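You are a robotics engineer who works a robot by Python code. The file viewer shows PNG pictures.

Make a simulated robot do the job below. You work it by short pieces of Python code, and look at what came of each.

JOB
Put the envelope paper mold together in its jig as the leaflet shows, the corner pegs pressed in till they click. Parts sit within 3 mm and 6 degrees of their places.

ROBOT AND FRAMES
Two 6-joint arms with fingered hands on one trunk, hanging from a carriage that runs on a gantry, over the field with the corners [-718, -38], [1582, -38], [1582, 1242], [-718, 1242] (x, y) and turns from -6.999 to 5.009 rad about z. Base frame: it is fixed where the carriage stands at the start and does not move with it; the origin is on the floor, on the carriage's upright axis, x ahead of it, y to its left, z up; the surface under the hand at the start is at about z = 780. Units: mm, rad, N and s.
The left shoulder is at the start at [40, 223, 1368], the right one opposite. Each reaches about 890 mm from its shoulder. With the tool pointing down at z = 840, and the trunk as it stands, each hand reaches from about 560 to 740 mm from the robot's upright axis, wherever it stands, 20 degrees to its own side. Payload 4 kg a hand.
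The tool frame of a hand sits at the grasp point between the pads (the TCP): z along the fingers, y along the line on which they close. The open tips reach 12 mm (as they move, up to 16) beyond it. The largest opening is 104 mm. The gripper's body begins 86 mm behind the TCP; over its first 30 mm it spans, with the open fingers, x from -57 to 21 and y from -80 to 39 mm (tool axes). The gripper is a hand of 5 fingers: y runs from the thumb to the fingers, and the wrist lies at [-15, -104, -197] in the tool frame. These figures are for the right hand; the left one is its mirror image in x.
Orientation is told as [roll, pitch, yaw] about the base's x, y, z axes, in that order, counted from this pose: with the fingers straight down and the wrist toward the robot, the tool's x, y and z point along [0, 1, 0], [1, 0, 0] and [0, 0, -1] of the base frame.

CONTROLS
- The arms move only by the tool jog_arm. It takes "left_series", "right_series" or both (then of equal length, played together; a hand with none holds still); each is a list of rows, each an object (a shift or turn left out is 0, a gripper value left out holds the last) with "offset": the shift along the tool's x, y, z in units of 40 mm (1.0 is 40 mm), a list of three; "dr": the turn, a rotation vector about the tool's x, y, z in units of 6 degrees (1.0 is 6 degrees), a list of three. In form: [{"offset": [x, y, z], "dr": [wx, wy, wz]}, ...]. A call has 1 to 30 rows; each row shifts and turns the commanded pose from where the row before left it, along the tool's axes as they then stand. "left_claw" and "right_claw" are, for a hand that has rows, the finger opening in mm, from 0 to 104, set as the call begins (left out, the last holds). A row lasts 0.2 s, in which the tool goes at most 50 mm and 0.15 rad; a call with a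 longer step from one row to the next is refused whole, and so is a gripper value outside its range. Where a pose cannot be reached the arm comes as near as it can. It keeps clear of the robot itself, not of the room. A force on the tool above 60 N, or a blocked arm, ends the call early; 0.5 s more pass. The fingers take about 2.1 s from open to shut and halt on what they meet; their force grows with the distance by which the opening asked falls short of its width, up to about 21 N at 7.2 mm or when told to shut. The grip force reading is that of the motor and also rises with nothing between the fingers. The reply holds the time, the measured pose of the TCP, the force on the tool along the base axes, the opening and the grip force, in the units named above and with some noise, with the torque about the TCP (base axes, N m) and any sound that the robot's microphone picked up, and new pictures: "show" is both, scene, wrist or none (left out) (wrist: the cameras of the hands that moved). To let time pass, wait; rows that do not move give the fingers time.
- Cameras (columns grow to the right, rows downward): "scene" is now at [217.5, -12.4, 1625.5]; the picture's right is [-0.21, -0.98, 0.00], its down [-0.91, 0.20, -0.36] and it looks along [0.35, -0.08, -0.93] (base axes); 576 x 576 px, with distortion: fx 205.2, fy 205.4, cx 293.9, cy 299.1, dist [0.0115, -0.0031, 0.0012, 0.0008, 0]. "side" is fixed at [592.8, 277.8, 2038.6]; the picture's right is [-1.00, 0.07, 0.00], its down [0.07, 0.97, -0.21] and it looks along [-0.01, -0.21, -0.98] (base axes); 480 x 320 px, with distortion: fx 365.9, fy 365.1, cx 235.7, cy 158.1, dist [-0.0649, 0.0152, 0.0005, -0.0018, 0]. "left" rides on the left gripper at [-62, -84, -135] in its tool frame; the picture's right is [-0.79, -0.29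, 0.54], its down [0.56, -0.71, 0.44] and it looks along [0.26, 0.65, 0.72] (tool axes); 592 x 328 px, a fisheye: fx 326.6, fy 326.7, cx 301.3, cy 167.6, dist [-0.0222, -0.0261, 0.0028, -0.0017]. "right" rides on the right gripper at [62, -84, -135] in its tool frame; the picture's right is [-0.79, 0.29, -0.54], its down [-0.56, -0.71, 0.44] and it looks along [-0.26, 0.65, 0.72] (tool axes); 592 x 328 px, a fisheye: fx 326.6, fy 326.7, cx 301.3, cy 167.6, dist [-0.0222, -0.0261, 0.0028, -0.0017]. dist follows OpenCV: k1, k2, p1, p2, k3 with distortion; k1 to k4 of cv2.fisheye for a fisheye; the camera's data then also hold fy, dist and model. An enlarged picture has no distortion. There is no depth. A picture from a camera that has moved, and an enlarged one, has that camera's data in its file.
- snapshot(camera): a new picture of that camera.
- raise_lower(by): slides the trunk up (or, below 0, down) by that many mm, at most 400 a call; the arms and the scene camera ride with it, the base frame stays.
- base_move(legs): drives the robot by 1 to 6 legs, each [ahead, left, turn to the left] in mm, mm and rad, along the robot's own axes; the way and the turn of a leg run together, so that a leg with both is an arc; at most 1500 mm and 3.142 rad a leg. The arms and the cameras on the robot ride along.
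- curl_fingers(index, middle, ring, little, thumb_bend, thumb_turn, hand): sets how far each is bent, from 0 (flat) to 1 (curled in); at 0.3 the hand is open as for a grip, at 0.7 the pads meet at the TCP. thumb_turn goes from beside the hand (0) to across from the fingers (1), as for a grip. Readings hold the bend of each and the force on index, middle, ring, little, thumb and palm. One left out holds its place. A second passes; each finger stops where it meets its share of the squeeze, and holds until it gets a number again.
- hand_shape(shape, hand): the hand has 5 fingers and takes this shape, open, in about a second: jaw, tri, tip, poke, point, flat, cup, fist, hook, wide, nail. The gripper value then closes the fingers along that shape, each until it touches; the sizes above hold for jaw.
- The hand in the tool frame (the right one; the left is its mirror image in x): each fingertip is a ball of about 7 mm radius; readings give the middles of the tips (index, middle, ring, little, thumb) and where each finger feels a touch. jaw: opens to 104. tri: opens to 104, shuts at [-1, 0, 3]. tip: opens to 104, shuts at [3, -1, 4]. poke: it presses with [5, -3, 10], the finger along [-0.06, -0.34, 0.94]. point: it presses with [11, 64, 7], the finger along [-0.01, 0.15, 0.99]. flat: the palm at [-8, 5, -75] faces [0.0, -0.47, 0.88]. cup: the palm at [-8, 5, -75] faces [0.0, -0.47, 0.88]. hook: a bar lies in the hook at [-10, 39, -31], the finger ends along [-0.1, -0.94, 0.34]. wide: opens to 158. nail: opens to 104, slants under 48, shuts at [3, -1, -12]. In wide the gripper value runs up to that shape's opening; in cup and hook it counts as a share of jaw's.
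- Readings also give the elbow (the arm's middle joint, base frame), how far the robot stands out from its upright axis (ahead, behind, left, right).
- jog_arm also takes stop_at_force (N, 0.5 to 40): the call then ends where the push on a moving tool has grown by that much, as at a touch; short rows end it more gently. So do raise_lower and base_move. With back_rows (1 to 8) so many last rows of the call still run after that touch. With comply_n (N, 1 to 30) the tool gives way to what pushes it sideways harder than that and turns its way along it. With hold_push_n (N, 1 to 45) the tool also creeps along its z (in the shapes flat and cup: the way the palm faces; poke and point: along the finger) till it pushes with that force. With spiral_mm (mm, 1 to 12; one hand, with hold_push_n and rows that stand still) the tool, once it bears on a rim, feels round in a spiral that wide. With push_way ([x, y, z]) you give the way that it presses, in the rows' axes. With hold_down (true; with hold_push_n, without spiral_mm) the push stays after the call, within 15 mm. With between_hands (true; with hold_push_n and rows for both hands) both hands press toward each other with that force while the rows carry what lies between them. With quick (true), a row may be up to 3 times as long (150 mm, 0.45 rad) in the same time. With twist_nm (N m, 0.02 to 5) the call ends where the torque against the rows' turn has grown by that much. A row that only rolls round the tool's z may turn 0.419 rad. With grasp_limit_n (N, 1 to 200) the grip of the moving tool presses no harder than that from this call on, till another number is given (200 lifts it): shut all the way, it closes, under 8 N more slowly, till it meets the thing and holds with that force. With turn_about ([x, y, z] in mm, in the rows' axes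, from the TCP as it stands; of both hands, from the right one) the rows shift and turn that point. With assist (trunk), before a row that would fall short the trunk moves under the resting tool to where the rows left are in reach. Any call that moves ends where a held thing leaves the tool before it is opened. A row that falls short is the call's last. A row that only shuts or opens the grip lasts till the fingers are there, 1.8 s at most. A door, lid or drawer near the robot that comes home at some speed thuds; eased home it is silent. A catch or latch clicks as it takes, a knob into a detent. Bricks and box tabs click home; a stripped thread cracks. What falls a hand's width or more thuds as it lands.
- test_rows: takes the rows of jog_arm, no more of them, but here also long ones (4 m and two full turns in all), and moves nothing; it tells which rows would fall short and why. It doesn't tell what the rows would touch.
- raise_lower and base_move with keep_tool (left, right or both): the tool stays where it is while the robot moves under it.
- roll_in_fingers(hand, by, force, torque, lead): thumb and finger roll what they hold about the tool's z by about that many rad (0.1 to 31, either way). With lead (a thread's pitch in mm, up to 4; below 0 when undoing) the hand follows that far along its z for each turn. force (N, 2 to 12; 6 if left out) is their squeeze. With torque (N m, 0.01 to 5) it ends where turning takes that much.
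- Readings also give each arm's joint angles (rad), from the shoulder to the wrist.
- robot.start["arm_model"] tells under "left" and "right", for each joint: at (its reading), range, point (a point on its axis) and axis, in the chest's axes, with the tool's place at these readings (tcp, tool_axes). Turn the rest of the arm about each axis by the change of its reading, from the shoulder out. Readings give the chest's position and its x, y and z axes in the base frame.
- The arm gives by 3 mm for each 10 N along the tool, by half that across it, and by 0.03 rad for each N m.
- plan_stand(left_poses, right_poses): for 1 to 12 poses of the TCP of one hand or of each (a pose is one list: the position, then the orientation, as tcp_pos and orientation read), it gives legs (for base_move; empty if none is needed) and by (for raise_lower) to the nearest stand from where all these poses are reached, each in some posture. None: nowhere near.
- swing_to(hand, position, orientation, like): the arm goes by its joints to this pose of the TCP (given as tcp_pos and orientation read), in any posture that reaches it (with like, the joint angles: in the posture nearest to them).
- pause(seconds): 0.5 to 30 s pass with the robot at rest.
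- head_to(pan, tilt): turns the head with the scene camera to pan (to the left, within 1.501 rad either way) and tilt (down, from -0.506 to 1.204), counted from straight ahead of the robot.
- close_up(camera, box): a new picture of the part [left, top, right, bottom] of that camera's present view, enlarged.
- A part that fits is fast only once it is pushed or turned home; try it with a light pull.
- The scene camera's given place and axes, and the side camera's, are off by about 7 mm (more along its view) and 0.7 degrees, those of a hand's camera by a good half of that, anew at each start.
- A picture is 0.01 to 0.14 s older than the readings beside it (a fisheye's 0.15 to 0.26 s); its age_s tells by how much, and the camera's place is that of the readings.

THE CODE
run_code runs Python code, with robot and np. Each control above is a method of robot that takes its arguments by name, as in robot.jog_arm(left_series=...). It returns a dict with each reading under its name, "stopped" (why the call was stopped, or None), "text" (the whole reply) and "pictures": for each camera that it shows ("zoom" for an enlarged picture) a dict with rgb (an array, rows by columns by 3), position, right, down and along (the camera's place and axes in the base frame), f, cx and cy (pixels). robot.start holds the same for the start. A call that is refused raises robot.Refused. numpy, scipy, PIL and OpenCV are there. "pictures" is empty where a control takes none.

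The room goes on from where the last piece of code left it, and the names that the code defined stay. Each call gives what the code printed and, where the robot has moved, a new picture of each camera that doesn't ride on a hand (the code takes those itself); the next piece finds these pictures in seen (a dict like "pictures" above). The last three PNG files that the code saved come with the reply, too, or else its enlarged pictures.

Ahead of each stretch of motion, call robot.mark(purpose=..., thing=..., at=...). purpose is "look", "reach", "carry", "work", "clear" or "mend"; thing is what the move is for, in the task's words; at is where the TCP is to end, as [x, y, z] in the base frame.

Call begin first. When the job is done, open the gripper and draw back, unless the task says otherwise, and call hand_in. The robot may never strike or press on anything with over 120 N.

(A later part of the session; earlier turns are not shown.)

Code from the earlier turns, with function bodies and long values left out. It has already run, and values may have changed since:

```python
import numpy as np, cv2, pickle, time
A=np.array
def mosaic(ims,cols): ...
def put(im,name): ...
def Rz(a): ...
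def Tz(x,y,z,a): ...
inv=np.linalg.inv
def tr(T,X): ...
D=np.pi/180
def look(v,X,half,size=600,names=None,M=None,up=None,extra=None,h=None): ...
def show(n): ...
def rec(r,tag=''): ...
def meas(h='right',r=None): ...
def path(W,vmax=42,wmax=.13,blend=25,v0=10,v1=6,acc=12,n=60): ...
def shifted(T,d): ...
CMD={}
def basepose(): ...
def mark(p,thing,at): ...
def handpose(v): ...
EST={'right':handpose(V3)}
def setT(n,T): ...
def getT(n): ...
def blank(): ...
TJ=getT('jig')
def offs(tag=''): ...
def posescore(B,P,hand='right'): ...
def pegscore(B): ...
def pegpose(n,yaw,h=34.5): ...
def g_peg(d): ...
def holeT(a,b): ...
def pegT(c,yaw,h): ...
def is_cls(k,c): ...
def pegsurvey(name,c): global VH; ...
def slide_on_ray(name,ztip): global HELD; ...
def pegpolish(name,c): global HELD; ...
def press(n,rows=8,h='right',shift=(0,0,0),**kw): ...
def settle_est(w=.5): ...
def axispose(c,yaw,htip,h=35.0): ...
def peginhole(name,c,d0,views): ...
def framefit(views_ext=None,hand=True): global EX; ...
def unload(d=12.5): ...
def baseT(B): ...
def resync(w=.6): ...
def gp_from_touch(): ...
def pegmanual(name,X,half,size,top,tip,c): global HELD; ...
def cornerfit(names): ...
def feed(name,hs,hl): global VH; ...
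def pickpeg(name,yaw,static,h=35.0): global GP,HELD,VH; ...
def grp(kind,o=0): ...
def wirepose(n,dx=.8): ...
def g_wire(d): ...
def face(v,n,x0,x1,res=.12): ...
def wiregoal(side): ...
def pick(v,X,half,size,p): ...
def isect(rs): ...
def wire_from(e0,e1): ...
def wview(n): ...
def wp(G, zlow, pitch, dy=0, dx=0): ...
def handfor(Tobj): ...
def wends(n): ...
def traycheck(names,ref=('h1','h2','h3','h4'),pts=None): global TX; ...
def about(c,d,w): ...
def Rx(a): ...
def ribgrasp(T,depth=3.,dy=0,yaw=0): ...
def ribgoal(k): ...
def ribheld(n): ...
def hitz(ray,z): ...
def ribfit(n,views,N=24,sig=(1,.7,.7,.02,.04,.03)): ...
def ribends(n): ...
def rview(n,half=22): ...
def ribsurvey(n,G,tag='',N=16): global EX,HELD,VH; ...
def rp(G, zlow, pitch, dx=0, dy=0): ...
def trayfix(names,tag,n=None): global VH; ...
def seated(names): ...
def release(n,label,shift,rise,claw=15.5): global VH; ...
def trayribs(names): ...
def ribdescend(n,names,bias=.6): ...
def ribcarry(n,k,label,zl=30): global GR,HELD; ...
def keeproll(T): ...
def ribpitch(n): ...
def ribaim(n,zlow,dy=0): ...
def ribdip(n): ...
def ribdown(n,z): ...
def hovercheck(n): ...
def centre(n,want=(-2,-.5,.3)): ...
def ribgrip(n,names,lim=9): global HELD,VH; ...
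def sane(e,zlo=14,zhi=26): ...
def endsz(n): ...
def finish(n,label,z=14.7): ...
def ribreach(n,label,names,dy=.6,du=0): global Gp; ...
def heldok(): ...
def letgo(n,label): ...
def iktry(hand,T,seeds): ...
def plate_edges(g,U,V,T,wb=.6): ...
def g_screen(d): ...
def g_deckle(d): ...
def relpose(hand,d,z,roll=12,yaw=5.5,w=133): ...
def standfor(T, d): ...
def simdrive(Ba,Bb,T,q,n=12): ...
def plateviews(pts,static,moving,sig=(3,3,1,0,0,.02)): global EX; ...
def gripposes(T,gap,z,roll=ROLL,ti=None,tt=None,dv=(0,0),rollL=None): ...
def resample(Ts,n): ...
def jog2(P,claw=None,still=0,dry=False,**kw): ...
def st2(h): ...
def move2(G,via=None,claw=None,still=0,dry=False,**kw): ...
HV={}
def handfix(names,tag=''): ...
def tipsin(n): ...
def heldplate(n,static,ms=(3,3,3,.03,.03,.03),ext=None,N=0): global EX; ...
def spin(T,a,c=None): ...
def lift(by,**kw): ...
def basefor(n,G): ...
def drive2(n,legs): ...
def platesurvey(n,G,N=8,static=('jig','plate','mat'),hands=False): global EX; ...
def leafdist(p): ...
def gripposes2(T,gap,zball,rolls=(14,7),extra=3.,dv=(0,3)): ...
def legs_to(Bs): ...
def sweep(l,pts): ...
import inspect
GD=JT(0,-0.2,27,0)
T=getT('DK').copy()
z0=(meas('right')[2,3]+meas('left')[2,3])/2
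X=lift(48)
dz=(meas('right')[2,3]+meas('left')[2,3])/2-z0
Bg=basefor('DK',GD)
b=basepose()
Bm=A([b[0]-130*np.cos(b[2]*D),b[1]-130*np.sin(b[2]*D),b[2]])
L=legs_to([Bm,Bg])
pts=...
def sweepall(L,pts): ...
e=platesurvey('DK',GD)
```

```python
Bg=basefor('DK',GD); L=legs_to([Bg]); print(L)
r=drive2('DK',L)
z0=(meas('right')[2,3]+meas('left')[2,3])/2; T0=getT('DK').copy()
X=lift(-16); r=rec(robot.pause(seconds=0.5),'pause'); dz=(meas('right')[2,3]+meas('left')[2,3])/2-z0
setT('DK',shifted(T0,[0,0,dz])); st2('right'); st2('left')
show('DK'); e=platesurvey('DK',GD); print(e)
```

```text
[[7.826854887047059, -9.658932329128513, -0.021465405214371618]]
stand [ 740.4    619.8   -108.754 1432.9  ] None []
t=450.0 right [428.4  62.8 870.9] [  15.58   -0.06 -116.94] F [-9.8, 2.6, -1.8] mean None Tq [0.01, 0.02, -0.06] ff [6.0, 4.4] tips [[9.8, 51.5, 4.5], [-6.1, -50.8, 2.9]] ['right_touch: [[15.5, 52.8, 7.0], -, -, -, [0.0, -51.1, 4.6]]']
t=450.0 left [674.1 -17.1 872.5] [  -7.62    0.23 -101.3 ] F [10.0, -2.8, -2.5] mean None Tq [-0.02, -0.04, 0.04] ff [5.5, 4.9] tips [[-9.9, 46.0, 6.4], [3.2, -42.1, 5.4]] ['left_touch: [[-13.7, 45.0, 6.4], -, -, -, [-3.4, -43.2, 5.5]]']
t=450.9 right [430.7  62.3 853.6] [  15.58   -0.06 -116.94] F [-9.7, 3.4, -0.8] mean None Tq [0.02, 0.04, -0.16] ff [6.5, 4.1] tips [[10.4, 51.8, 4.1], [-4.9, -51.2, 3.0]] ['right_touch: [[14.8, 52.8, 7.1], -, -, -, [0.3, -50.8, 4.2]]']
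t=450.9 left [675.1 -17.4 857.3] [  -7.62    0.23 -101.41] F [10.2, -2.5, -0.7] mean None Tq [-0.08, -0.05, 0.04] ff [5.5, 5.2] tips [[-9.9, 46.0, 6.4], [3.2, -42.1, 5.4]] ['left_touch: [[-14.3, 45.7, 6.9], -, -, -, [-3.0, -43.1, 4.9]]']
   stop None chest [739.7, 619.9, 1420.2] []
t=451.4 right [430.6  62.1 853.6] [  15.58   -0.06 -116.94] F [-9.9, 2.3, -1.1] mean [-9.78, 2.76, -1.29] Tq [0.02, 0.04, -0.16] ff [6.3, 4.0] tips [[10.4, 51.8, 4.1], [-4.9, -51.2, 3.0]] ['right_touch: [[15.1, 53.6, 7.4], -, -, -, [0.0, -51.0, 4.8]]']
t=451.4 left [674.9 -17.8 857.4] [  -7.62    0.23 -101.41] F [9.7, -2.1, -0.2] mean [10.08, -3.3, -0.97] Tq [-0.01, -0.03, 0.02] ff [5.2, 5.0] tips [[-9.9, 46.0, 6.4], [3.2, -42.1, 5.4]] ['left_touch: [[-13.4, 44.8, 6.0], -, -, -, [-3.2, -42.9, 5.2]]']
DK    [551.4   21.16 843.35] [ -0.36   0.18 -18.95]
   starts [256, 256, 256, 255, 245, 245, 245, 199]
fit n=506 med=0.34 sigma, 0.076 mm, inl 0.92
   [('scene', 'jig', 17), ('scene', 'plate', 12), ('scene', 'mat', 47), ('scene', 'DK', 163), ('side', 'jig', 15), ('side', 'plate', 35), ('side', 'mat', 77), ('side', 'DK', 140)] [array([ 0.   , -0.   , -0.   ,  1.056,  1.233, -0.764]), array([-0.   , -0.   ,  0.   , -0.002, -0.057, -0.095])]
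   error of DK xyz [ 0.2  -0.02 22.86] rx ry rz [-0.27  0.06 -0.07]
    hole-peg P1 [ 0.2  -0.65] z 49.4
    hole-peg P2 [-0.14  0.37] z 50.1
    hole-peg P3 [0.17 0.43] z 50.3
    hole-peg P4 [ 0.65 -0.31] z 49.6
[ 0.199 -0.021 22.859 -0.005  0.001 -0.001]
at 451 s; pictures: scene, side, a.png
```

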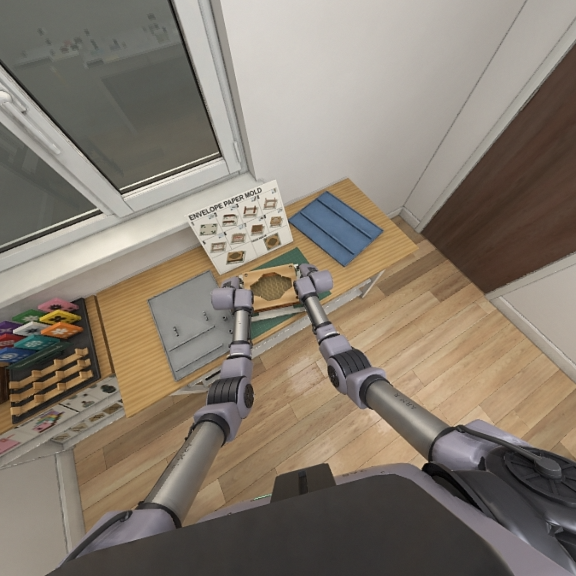

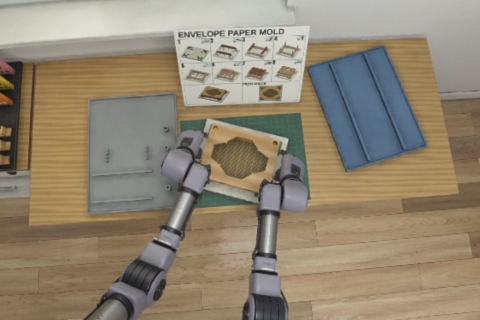

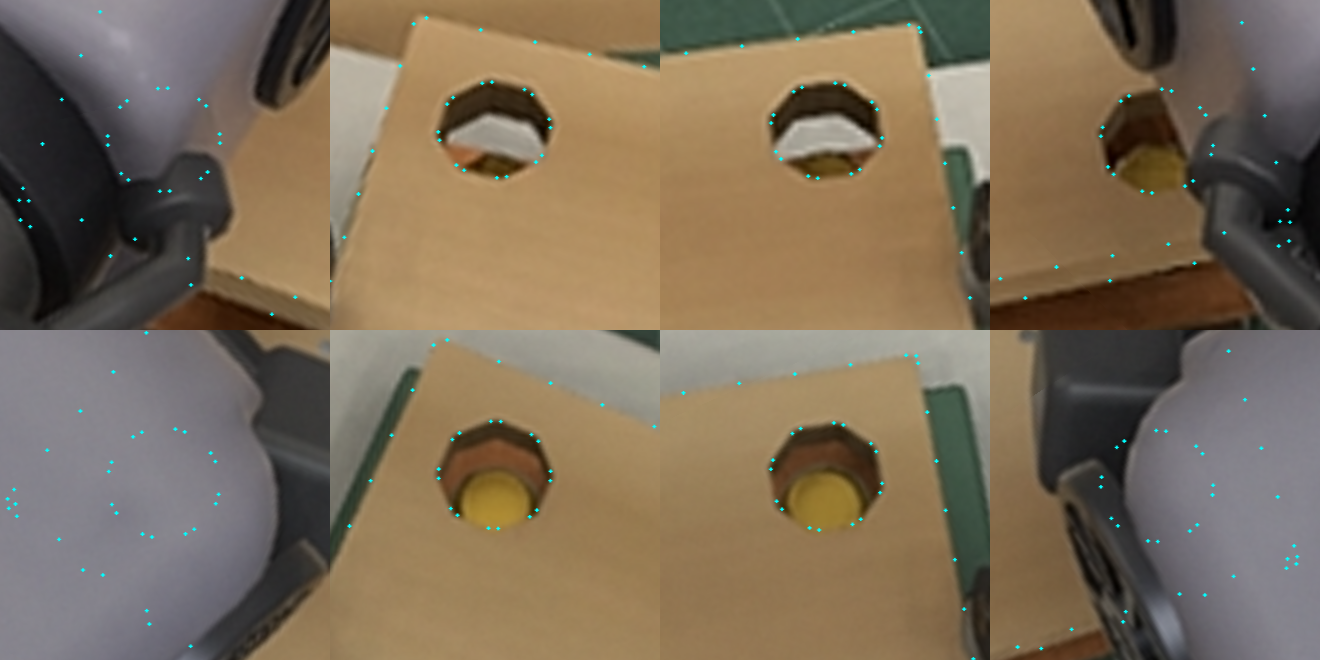

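```python
z0=(meas('right')[2,3]+meas('left')[2,3])/2; T0=getT('DK').copy()
X=lift(-24,stop_at_force=3); r=rec(robot.pause(seconds=0.5),'pause'); dz=(meas('right')[2,3]+meas('left')[2,3])/2-z0
setT('DK',shifted(T0,[0,0,dz])); st2('right'); st2('left'); print(dz)
show('DK'); e=platesurvey('DK',GD); print(e)
```

```text
t=453.8 right [428.4  62.4 831.4] [  15.53   -0.29 -116.88] F [-2.8, -0.9, -1.6] mean None Tq [-0.02, 0.08, 0.11] ff [0.4, 2.5] tips [[10.4, 51.8, 4.1], [-4.6, -50.6, 3.3]] ['right_touch: [-, -, -, -, [-0.9, -56.8, 9.5]]']
t=453.8 left [674.2 -18.5 836.5] [  -7.62    0.17 -101.47] F [3.3, -0.7, -0.2] mean None Tq [-0.05, -0.03, -0.1] ff [0.1, 2.7] tips [[-9.9, 46.0, 6.4], [1.6, -42.0, 6.4]] ['left_touch: [-, -, -, -, [-1.9, -49.0, 12.5]]']
   stop the force on the tool changed by as much as was asked; the commanded pose is now the measured one chest [740.4, 619.5, 1394.0] []
t=454.3 right [428.3  62.3 831.9] [  15.47   -0.17 -116.77] F [-3.1, 0.9, 0.9] mean [-2.64, 0.48, -0.23] Tq [0.02, 0.06, 0.07] ff [0.6, 2.3] tips [[10.0, 50.4, 4.6], [-4.9, -53.5, 1.3]] ['right_touch: [[14.8, 49.5, 6.1], -, -, -, [-1.7, -59.6, 8.0]]']
t=454.3 left [674.2 -18.3 836.5] [  -7.62    0.17 -101.47] F [1.4, -1.0, 0.2] mean [2.8, -1.1, -0.9] Tq [-0.02, -0.02, -0.1] ff [0.2, 2.9] tips [[-9.9, 46.0, 6.4], [1.6, -42.0, 6.4]] ['left_touch: [-, -, -, -, [-2.5, -48.1, 12.4]]']
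-21.299999999999955
DK    [551.62  20.5  823.59] [ -0.27   0.06 -19.03]
   starts [246, 246, 246, 246, 245, 231, 231, 191]
fit n=552 med=0.37 sigma, 0.085 mm, inl 0.91
   [('scene', 'jig', 25), ('scene', 'plate', 32), ('scene', 'mat', 51), ('scene', 'DK', 160), ('side', 'jig', 23), ('side', 'plate', 38), ('side', 'mat', 76), ('side', 'DK', 147)] [array([ 0.001, -0.   ,  0.   ,  1.071,  1.347, -0.837]), array([-0.   , -0.   ,  0.   ,  0.001, -0.056, -0.117])]
   error of DK xyz [ 0.19 -0.59  0.88] rx ry rz [0.1  0.12 0.03]
    hole-peg P1 [ 0.05 -1.04] z 27.8
    hole-peg P2 [-0.   -0.01] z 27.5
    hole-peg P3 [ 0.31 -0.33] z 28.0
    hole-peg P4 [ 0.5  -1.07] z 28.2
[ 0.192 -0.592  0.88   0.002  0.002  0.001]
at 454 s; pictures: scene, side, a.png
```

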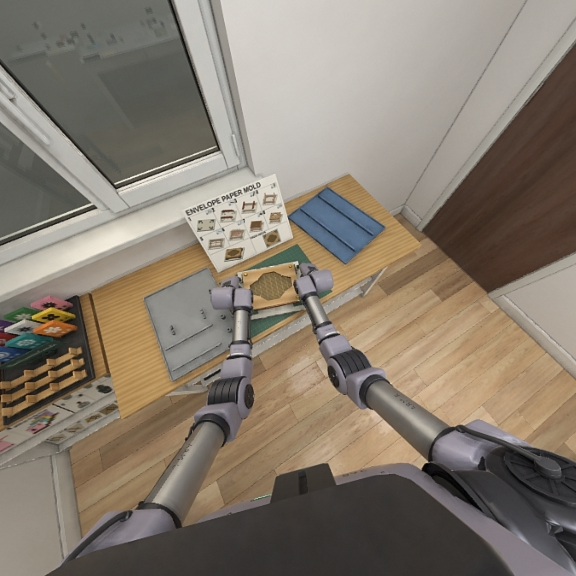

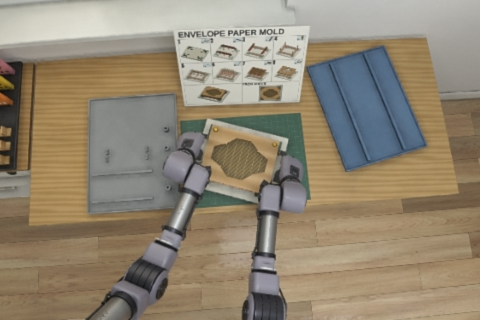

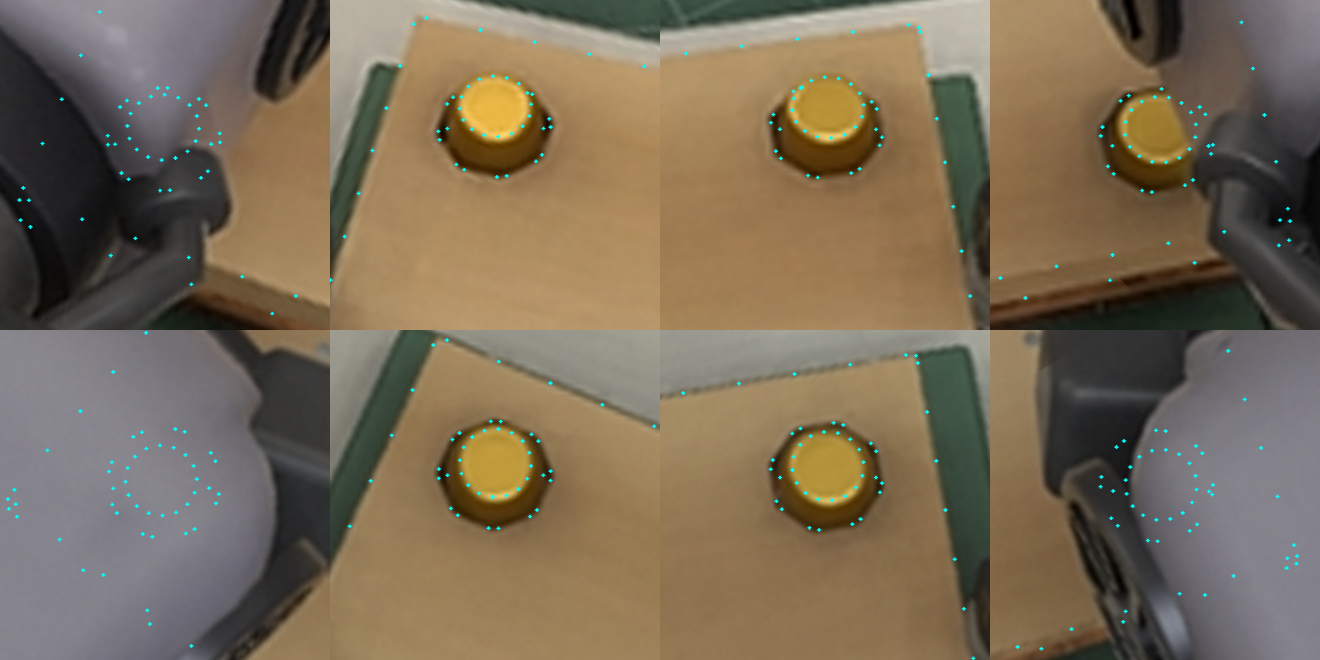

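```python
for h in EST: EST[h]=meas(h); CMD[h]=meas(h)
ux=TJ[:3,0]; uy=TJ[:3,1]
via={h:[shifted(EST[h],s*ux*20+[0,0,1])] for h,s in(('right',-1),('left',1))}
G={h:shifted(EST[h],s*ux*45+uy*25+A([0,0,110])) for h,s in(('right',-1),('left',1))}
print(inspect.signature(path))
ok=move2(G,via=via,dry=True,vmax=120,blend=8)
for h in G:
    P=path([EST[h]]+via[h]+[G[h]],vmax=120,blend=8); print([tr(inv(TJ),p[:3,3]).round().tolist() for p in P])
blank()
```

```text
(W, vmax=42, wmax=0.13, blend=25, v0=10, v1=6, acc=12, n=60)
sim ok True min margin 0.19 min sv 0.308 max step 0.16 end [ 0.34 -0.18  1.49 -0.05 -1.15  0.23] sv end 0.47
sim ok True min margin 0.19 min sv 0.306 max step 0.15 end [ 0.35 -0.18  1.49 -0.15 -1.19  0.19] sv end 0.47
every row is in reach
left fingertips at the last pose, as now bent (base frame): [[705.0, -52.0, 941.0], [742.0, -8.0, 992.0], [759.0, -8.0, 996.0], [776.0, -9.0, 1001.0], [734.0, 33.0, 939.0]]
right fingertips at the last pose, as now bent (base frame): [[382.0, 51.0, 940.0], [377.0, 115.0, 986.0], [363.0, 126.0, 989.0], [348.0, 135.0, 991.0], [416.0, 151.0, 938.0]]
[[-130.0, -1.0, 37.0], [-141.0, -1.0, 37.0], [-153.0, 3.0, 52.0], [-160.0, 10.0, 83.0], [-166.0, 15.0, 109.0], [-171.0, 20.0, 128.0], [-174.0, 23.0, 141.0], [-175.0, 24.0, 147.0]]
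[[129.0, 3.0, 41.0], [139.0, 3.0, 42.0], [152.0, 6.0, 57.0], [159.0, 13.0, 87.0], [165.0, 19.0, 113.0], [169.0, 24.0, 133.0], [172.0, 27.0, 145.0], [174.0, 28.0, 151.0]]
at 454 s; pictures: scene, side, z.png
```

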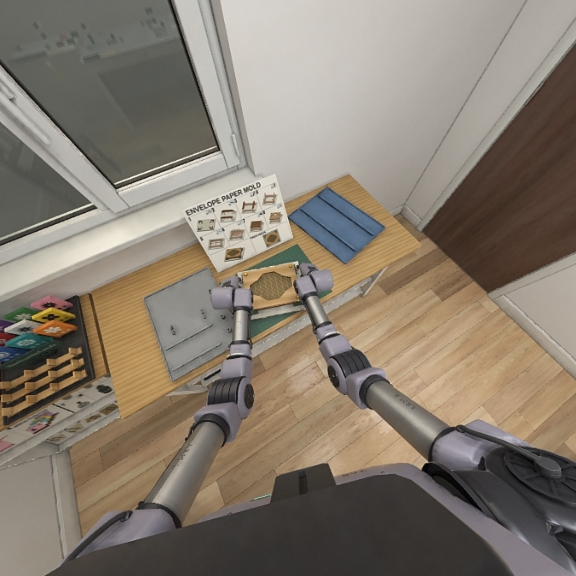

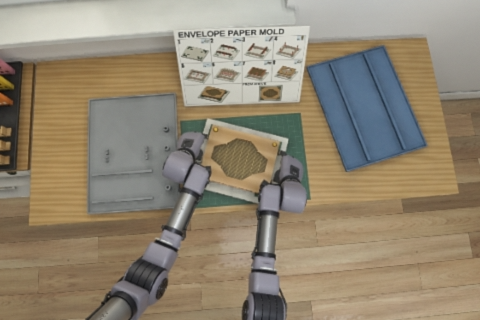

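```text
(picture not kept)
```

```python
via={h:[shifted(EST[h],s*ux*24+[0,0,1])] for h,s in(('right',-1),('left',1))}
G={h:shifted(EST[h],s*ux*75+uy*70+A([0,0,125])) for h,s in(('right',-1),('left',1))}
ok=move2(G,via=via,dry=True,vmax=36,blend=8,v0=5,acc=8)
P=path([EST['right']]+via['right']+[G['right']],vmax=36,blend=8,v0=5,acc=8); print([tr(inv(TJ),p[:3,3]).round().tolist() for p in P])
if ok:
    mark('clear','deckle',G['right'])
    r=move2(G,via=via,claw=104,vmax=36,blend=8,v0=5,acc=8,still=2)
    e=platesurvey('DK',GD); print(e)
```

```text
sim ok True min margin 0.19 min sv 0.308 max step 0.17 end [ 0.22 -0.13  1.72  0.01 -1.26  0.21] sv end 0.46
sim ok True min margin 0.19 min sv 0.306 max step 0.16 end [ 0.24 -0.12  1.72 -0.09 -1.3   0.16] sv end 0.46
every row is in reach
left fingertips at the last pose, as now bent (base frame): [[748.0, -19.0, 955.0], [784.0, 25.0, 1007.0], [801.0, 25.0, 1011.0], [818.0, 24.0, 1016.0], [777.0, 65.0, 954.0]]
right fingertips at the last pose, as now bent (base frame): [[368.0, 104.0, 955.0], [363.0, 167.0, 1001.0], [349.0, 179.0, 1004.0], [334.0, 187.0, 1006.0], [402.0, 203.0, 953.0]]
[[-130.0, -1.0, 37.0], [-136.0, -1.0, 37.0], [-150.0, -0.0, 38.0], [-161.0, 9.0, 54.0], [-171.0, 22.0, 78.0], [-180.0, 35.0, 102.0], [-188.0, 47.0, 122.0], [-195.0, 55.0, 137.0], [-200.0, 62.0, 149.0], [-203.0, 67.0, 158.0], [-205.0, 69.0, 162.0]]
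t=456.8 right [383.2 151.9 957.2] [  15.47   -0.11 -117.  ] F [-0.2, 0.0, -0.1] mean [0.08, 0.06, 0.02] Tq [0.01, -0.02, -0.01] ff [0.1, 0.0] tips [[10.9, 57.4, 2.8], [0.7, -59.0, 2.2]] []
t=456.8 left [768.4  23.8 961.4] [  -7.56    0.06 -101.18] F [-0.2, 0.0, -0.7] mean [-0.16, 0.21, -0.01] Tq [-0.01, 0.0, 0.01] ff [0.0, 0.1] tips [[-10.8, 58.2, 2.8], [-0.5, -60.3, 1.0]] []
   stop: None []
   starts [339, 339, 339, 339, 339, 339, 339, 243]
fit n=835 med=0.33 sigma, 0.075 mm, inl 0.97
   [('scene', 'jig', 56), ('scene', 'plate', 75), ('scene', 'mat', 79), ('scene', 'DK', 193), ('side', 'jig', 59), ('side', 'plate', 75), ('side', 'mat', 101), ('side', 'DK', 197)] [array([ 0.001, -0.   ,  0.   ,  1.098,  1.359, -1.045]), array([-0.   , -0.   ,  0.   ,  0.023, -0.063, -0.166])]
   error of DK xyz [-0.05 -0.53  0.69] rx ry rz [0.08 0.08 0.25]
    hole-peg P1 [-0.5  -0.59] z 27.6
    hole-peg P2 [0.05 0.44] z 27.4
    hole-peg P3 [ 0.36 -0.66] z 27.7
    hole-peg P4 [-0.05 -1.41] z 28.0
[-0.054 -0.533  0.692  0.001  0.001  0.004]
at 457 s; pictures: scene, side, a.png
```

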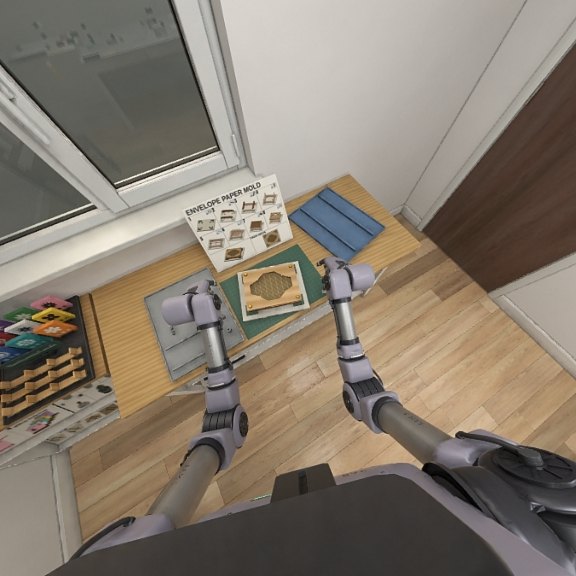

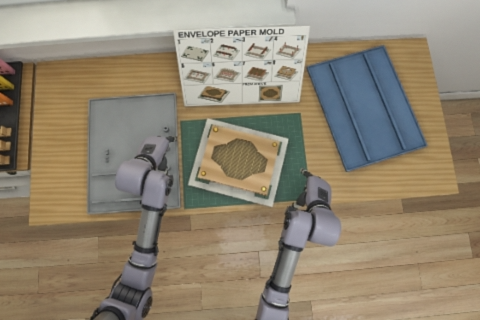

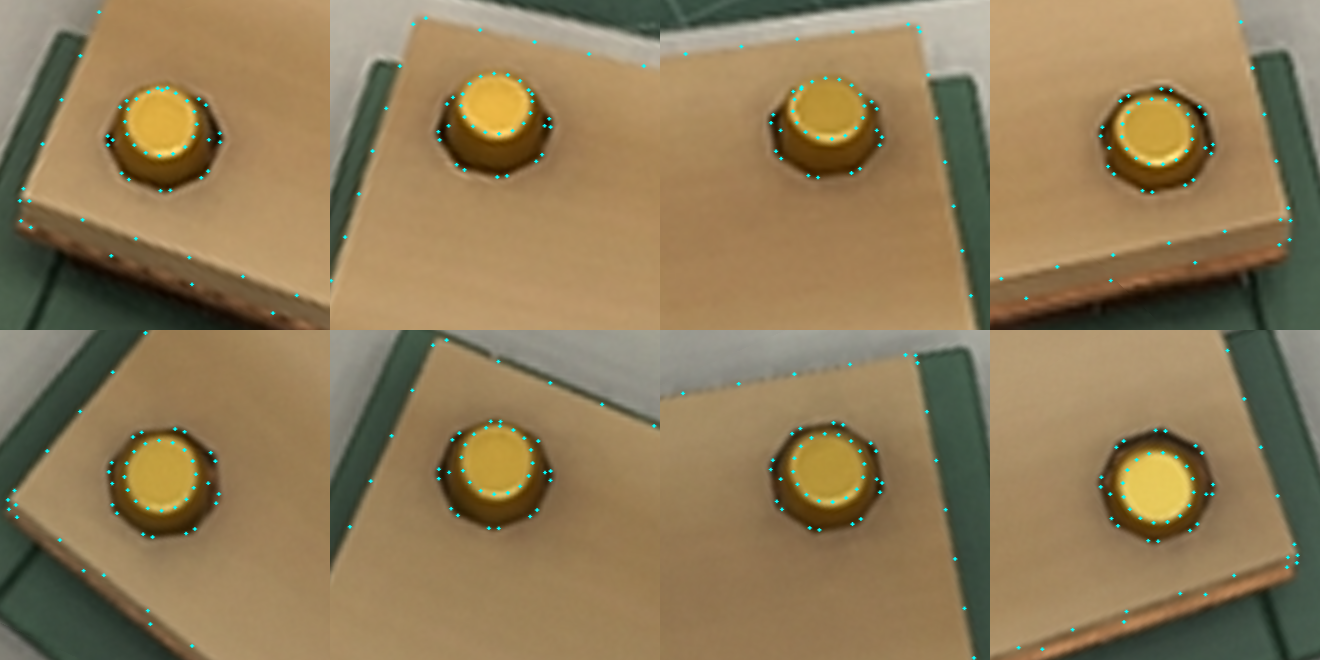

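```python
from PIL import Image
def cu(cam,box):
    return robot.close_up(camera=cam,box=box)['pictures']['zoom']['rgb']
a=cu('side',[172,20,316,116]); b=cu('side',[180,112,300,212]); c=cu('scene',[230,245,318,333])
def rs(x,h): return np.array(Image.fromarray(x).resize((int(x.shape[1]*h/x.shape[0]),h),Image.LANCZOS))
Image.fromarray(rs(a,800)).save('a.png')
Image.fromarray(np.hstack([rs(b,640),rs(c,640)])).save('b.png')
hs=[robot.snapshot(camera=h)['pictures'][h]['rgb'] for h in('left','right')]
Image.fromarray(np.hstack(hs)).save('c.png')
```

```text
at 461 s; pictures: a.png, b.png, c.png
```

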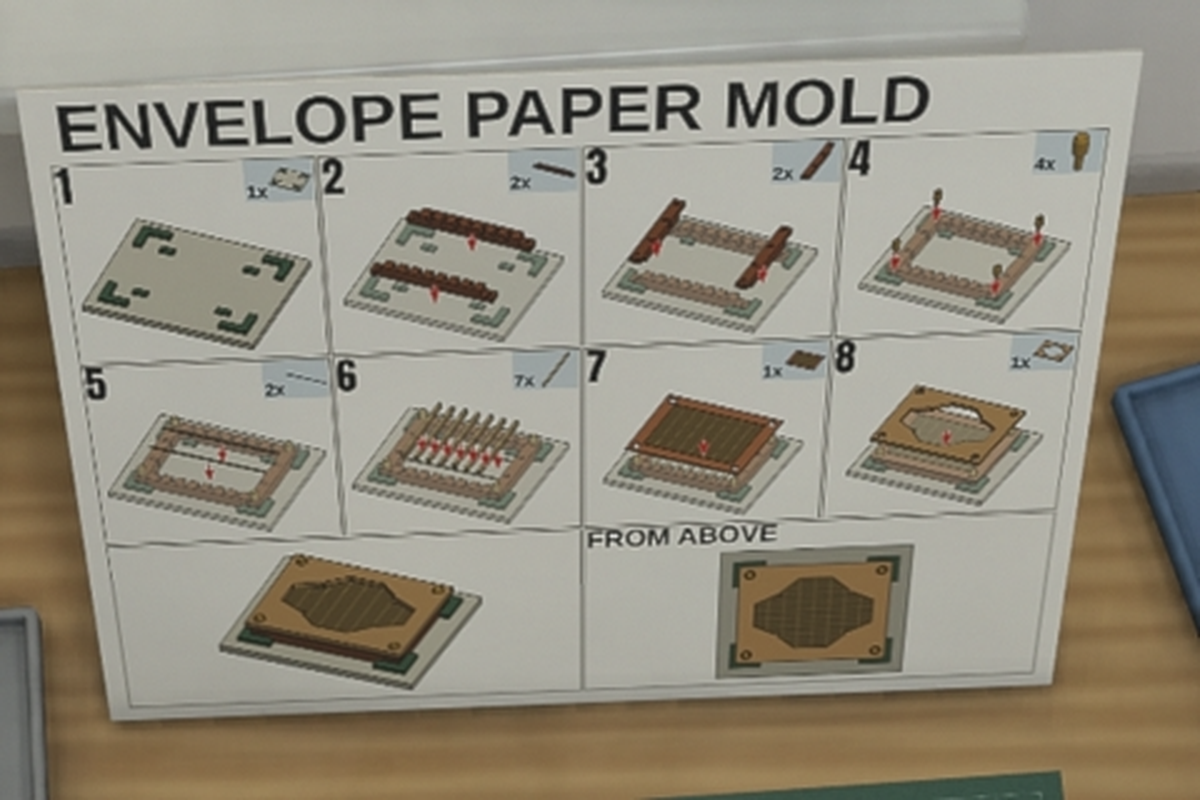

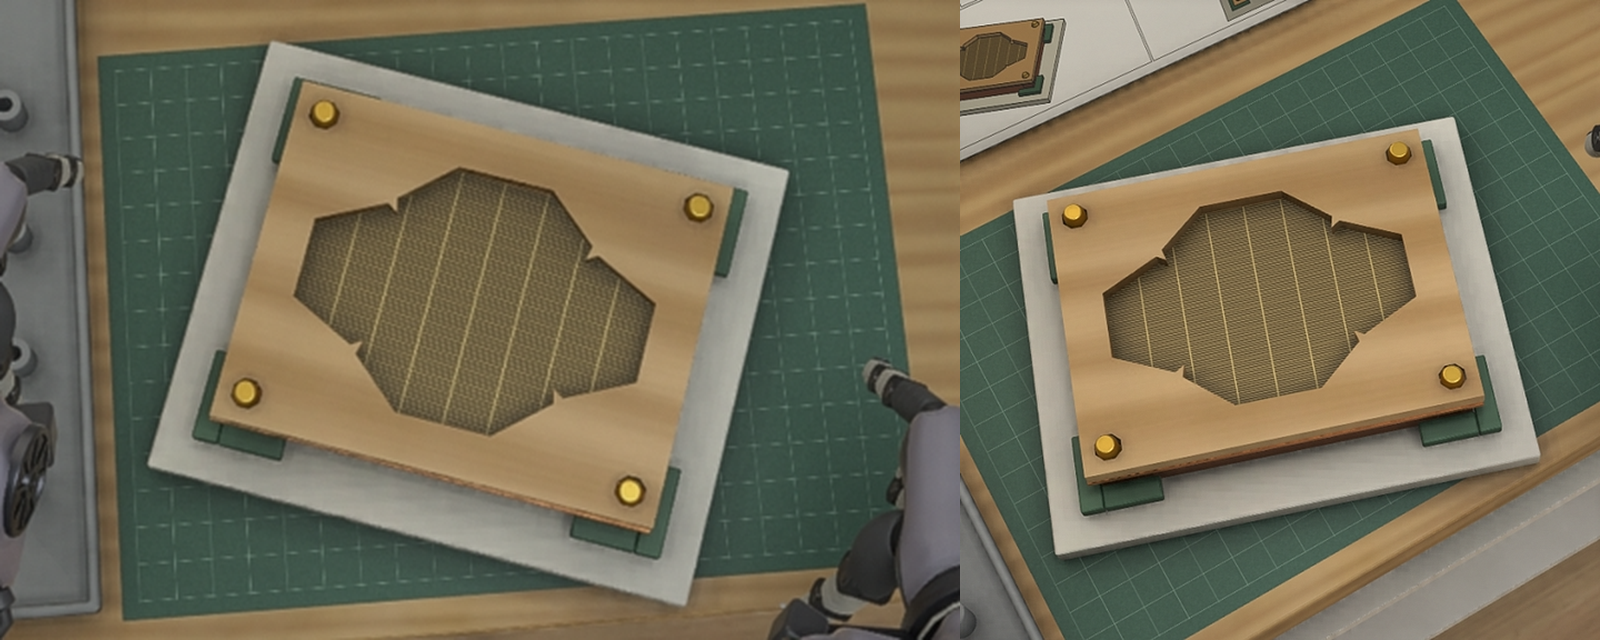

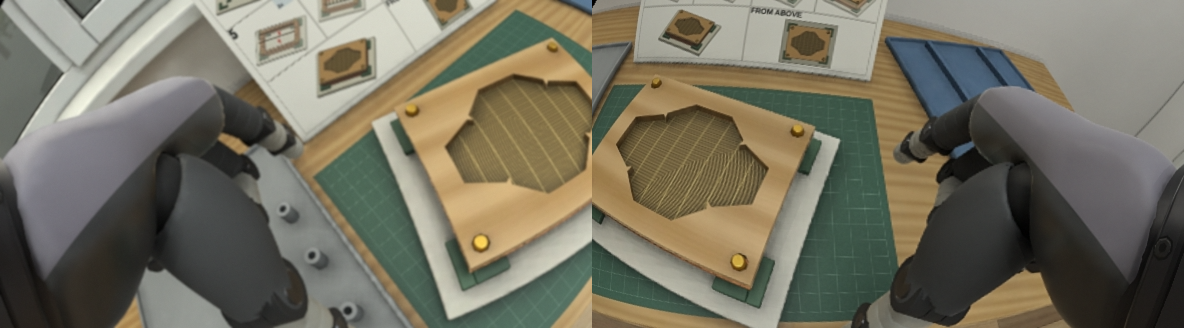

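Request:
hand_in()

```text
Handed in.
```

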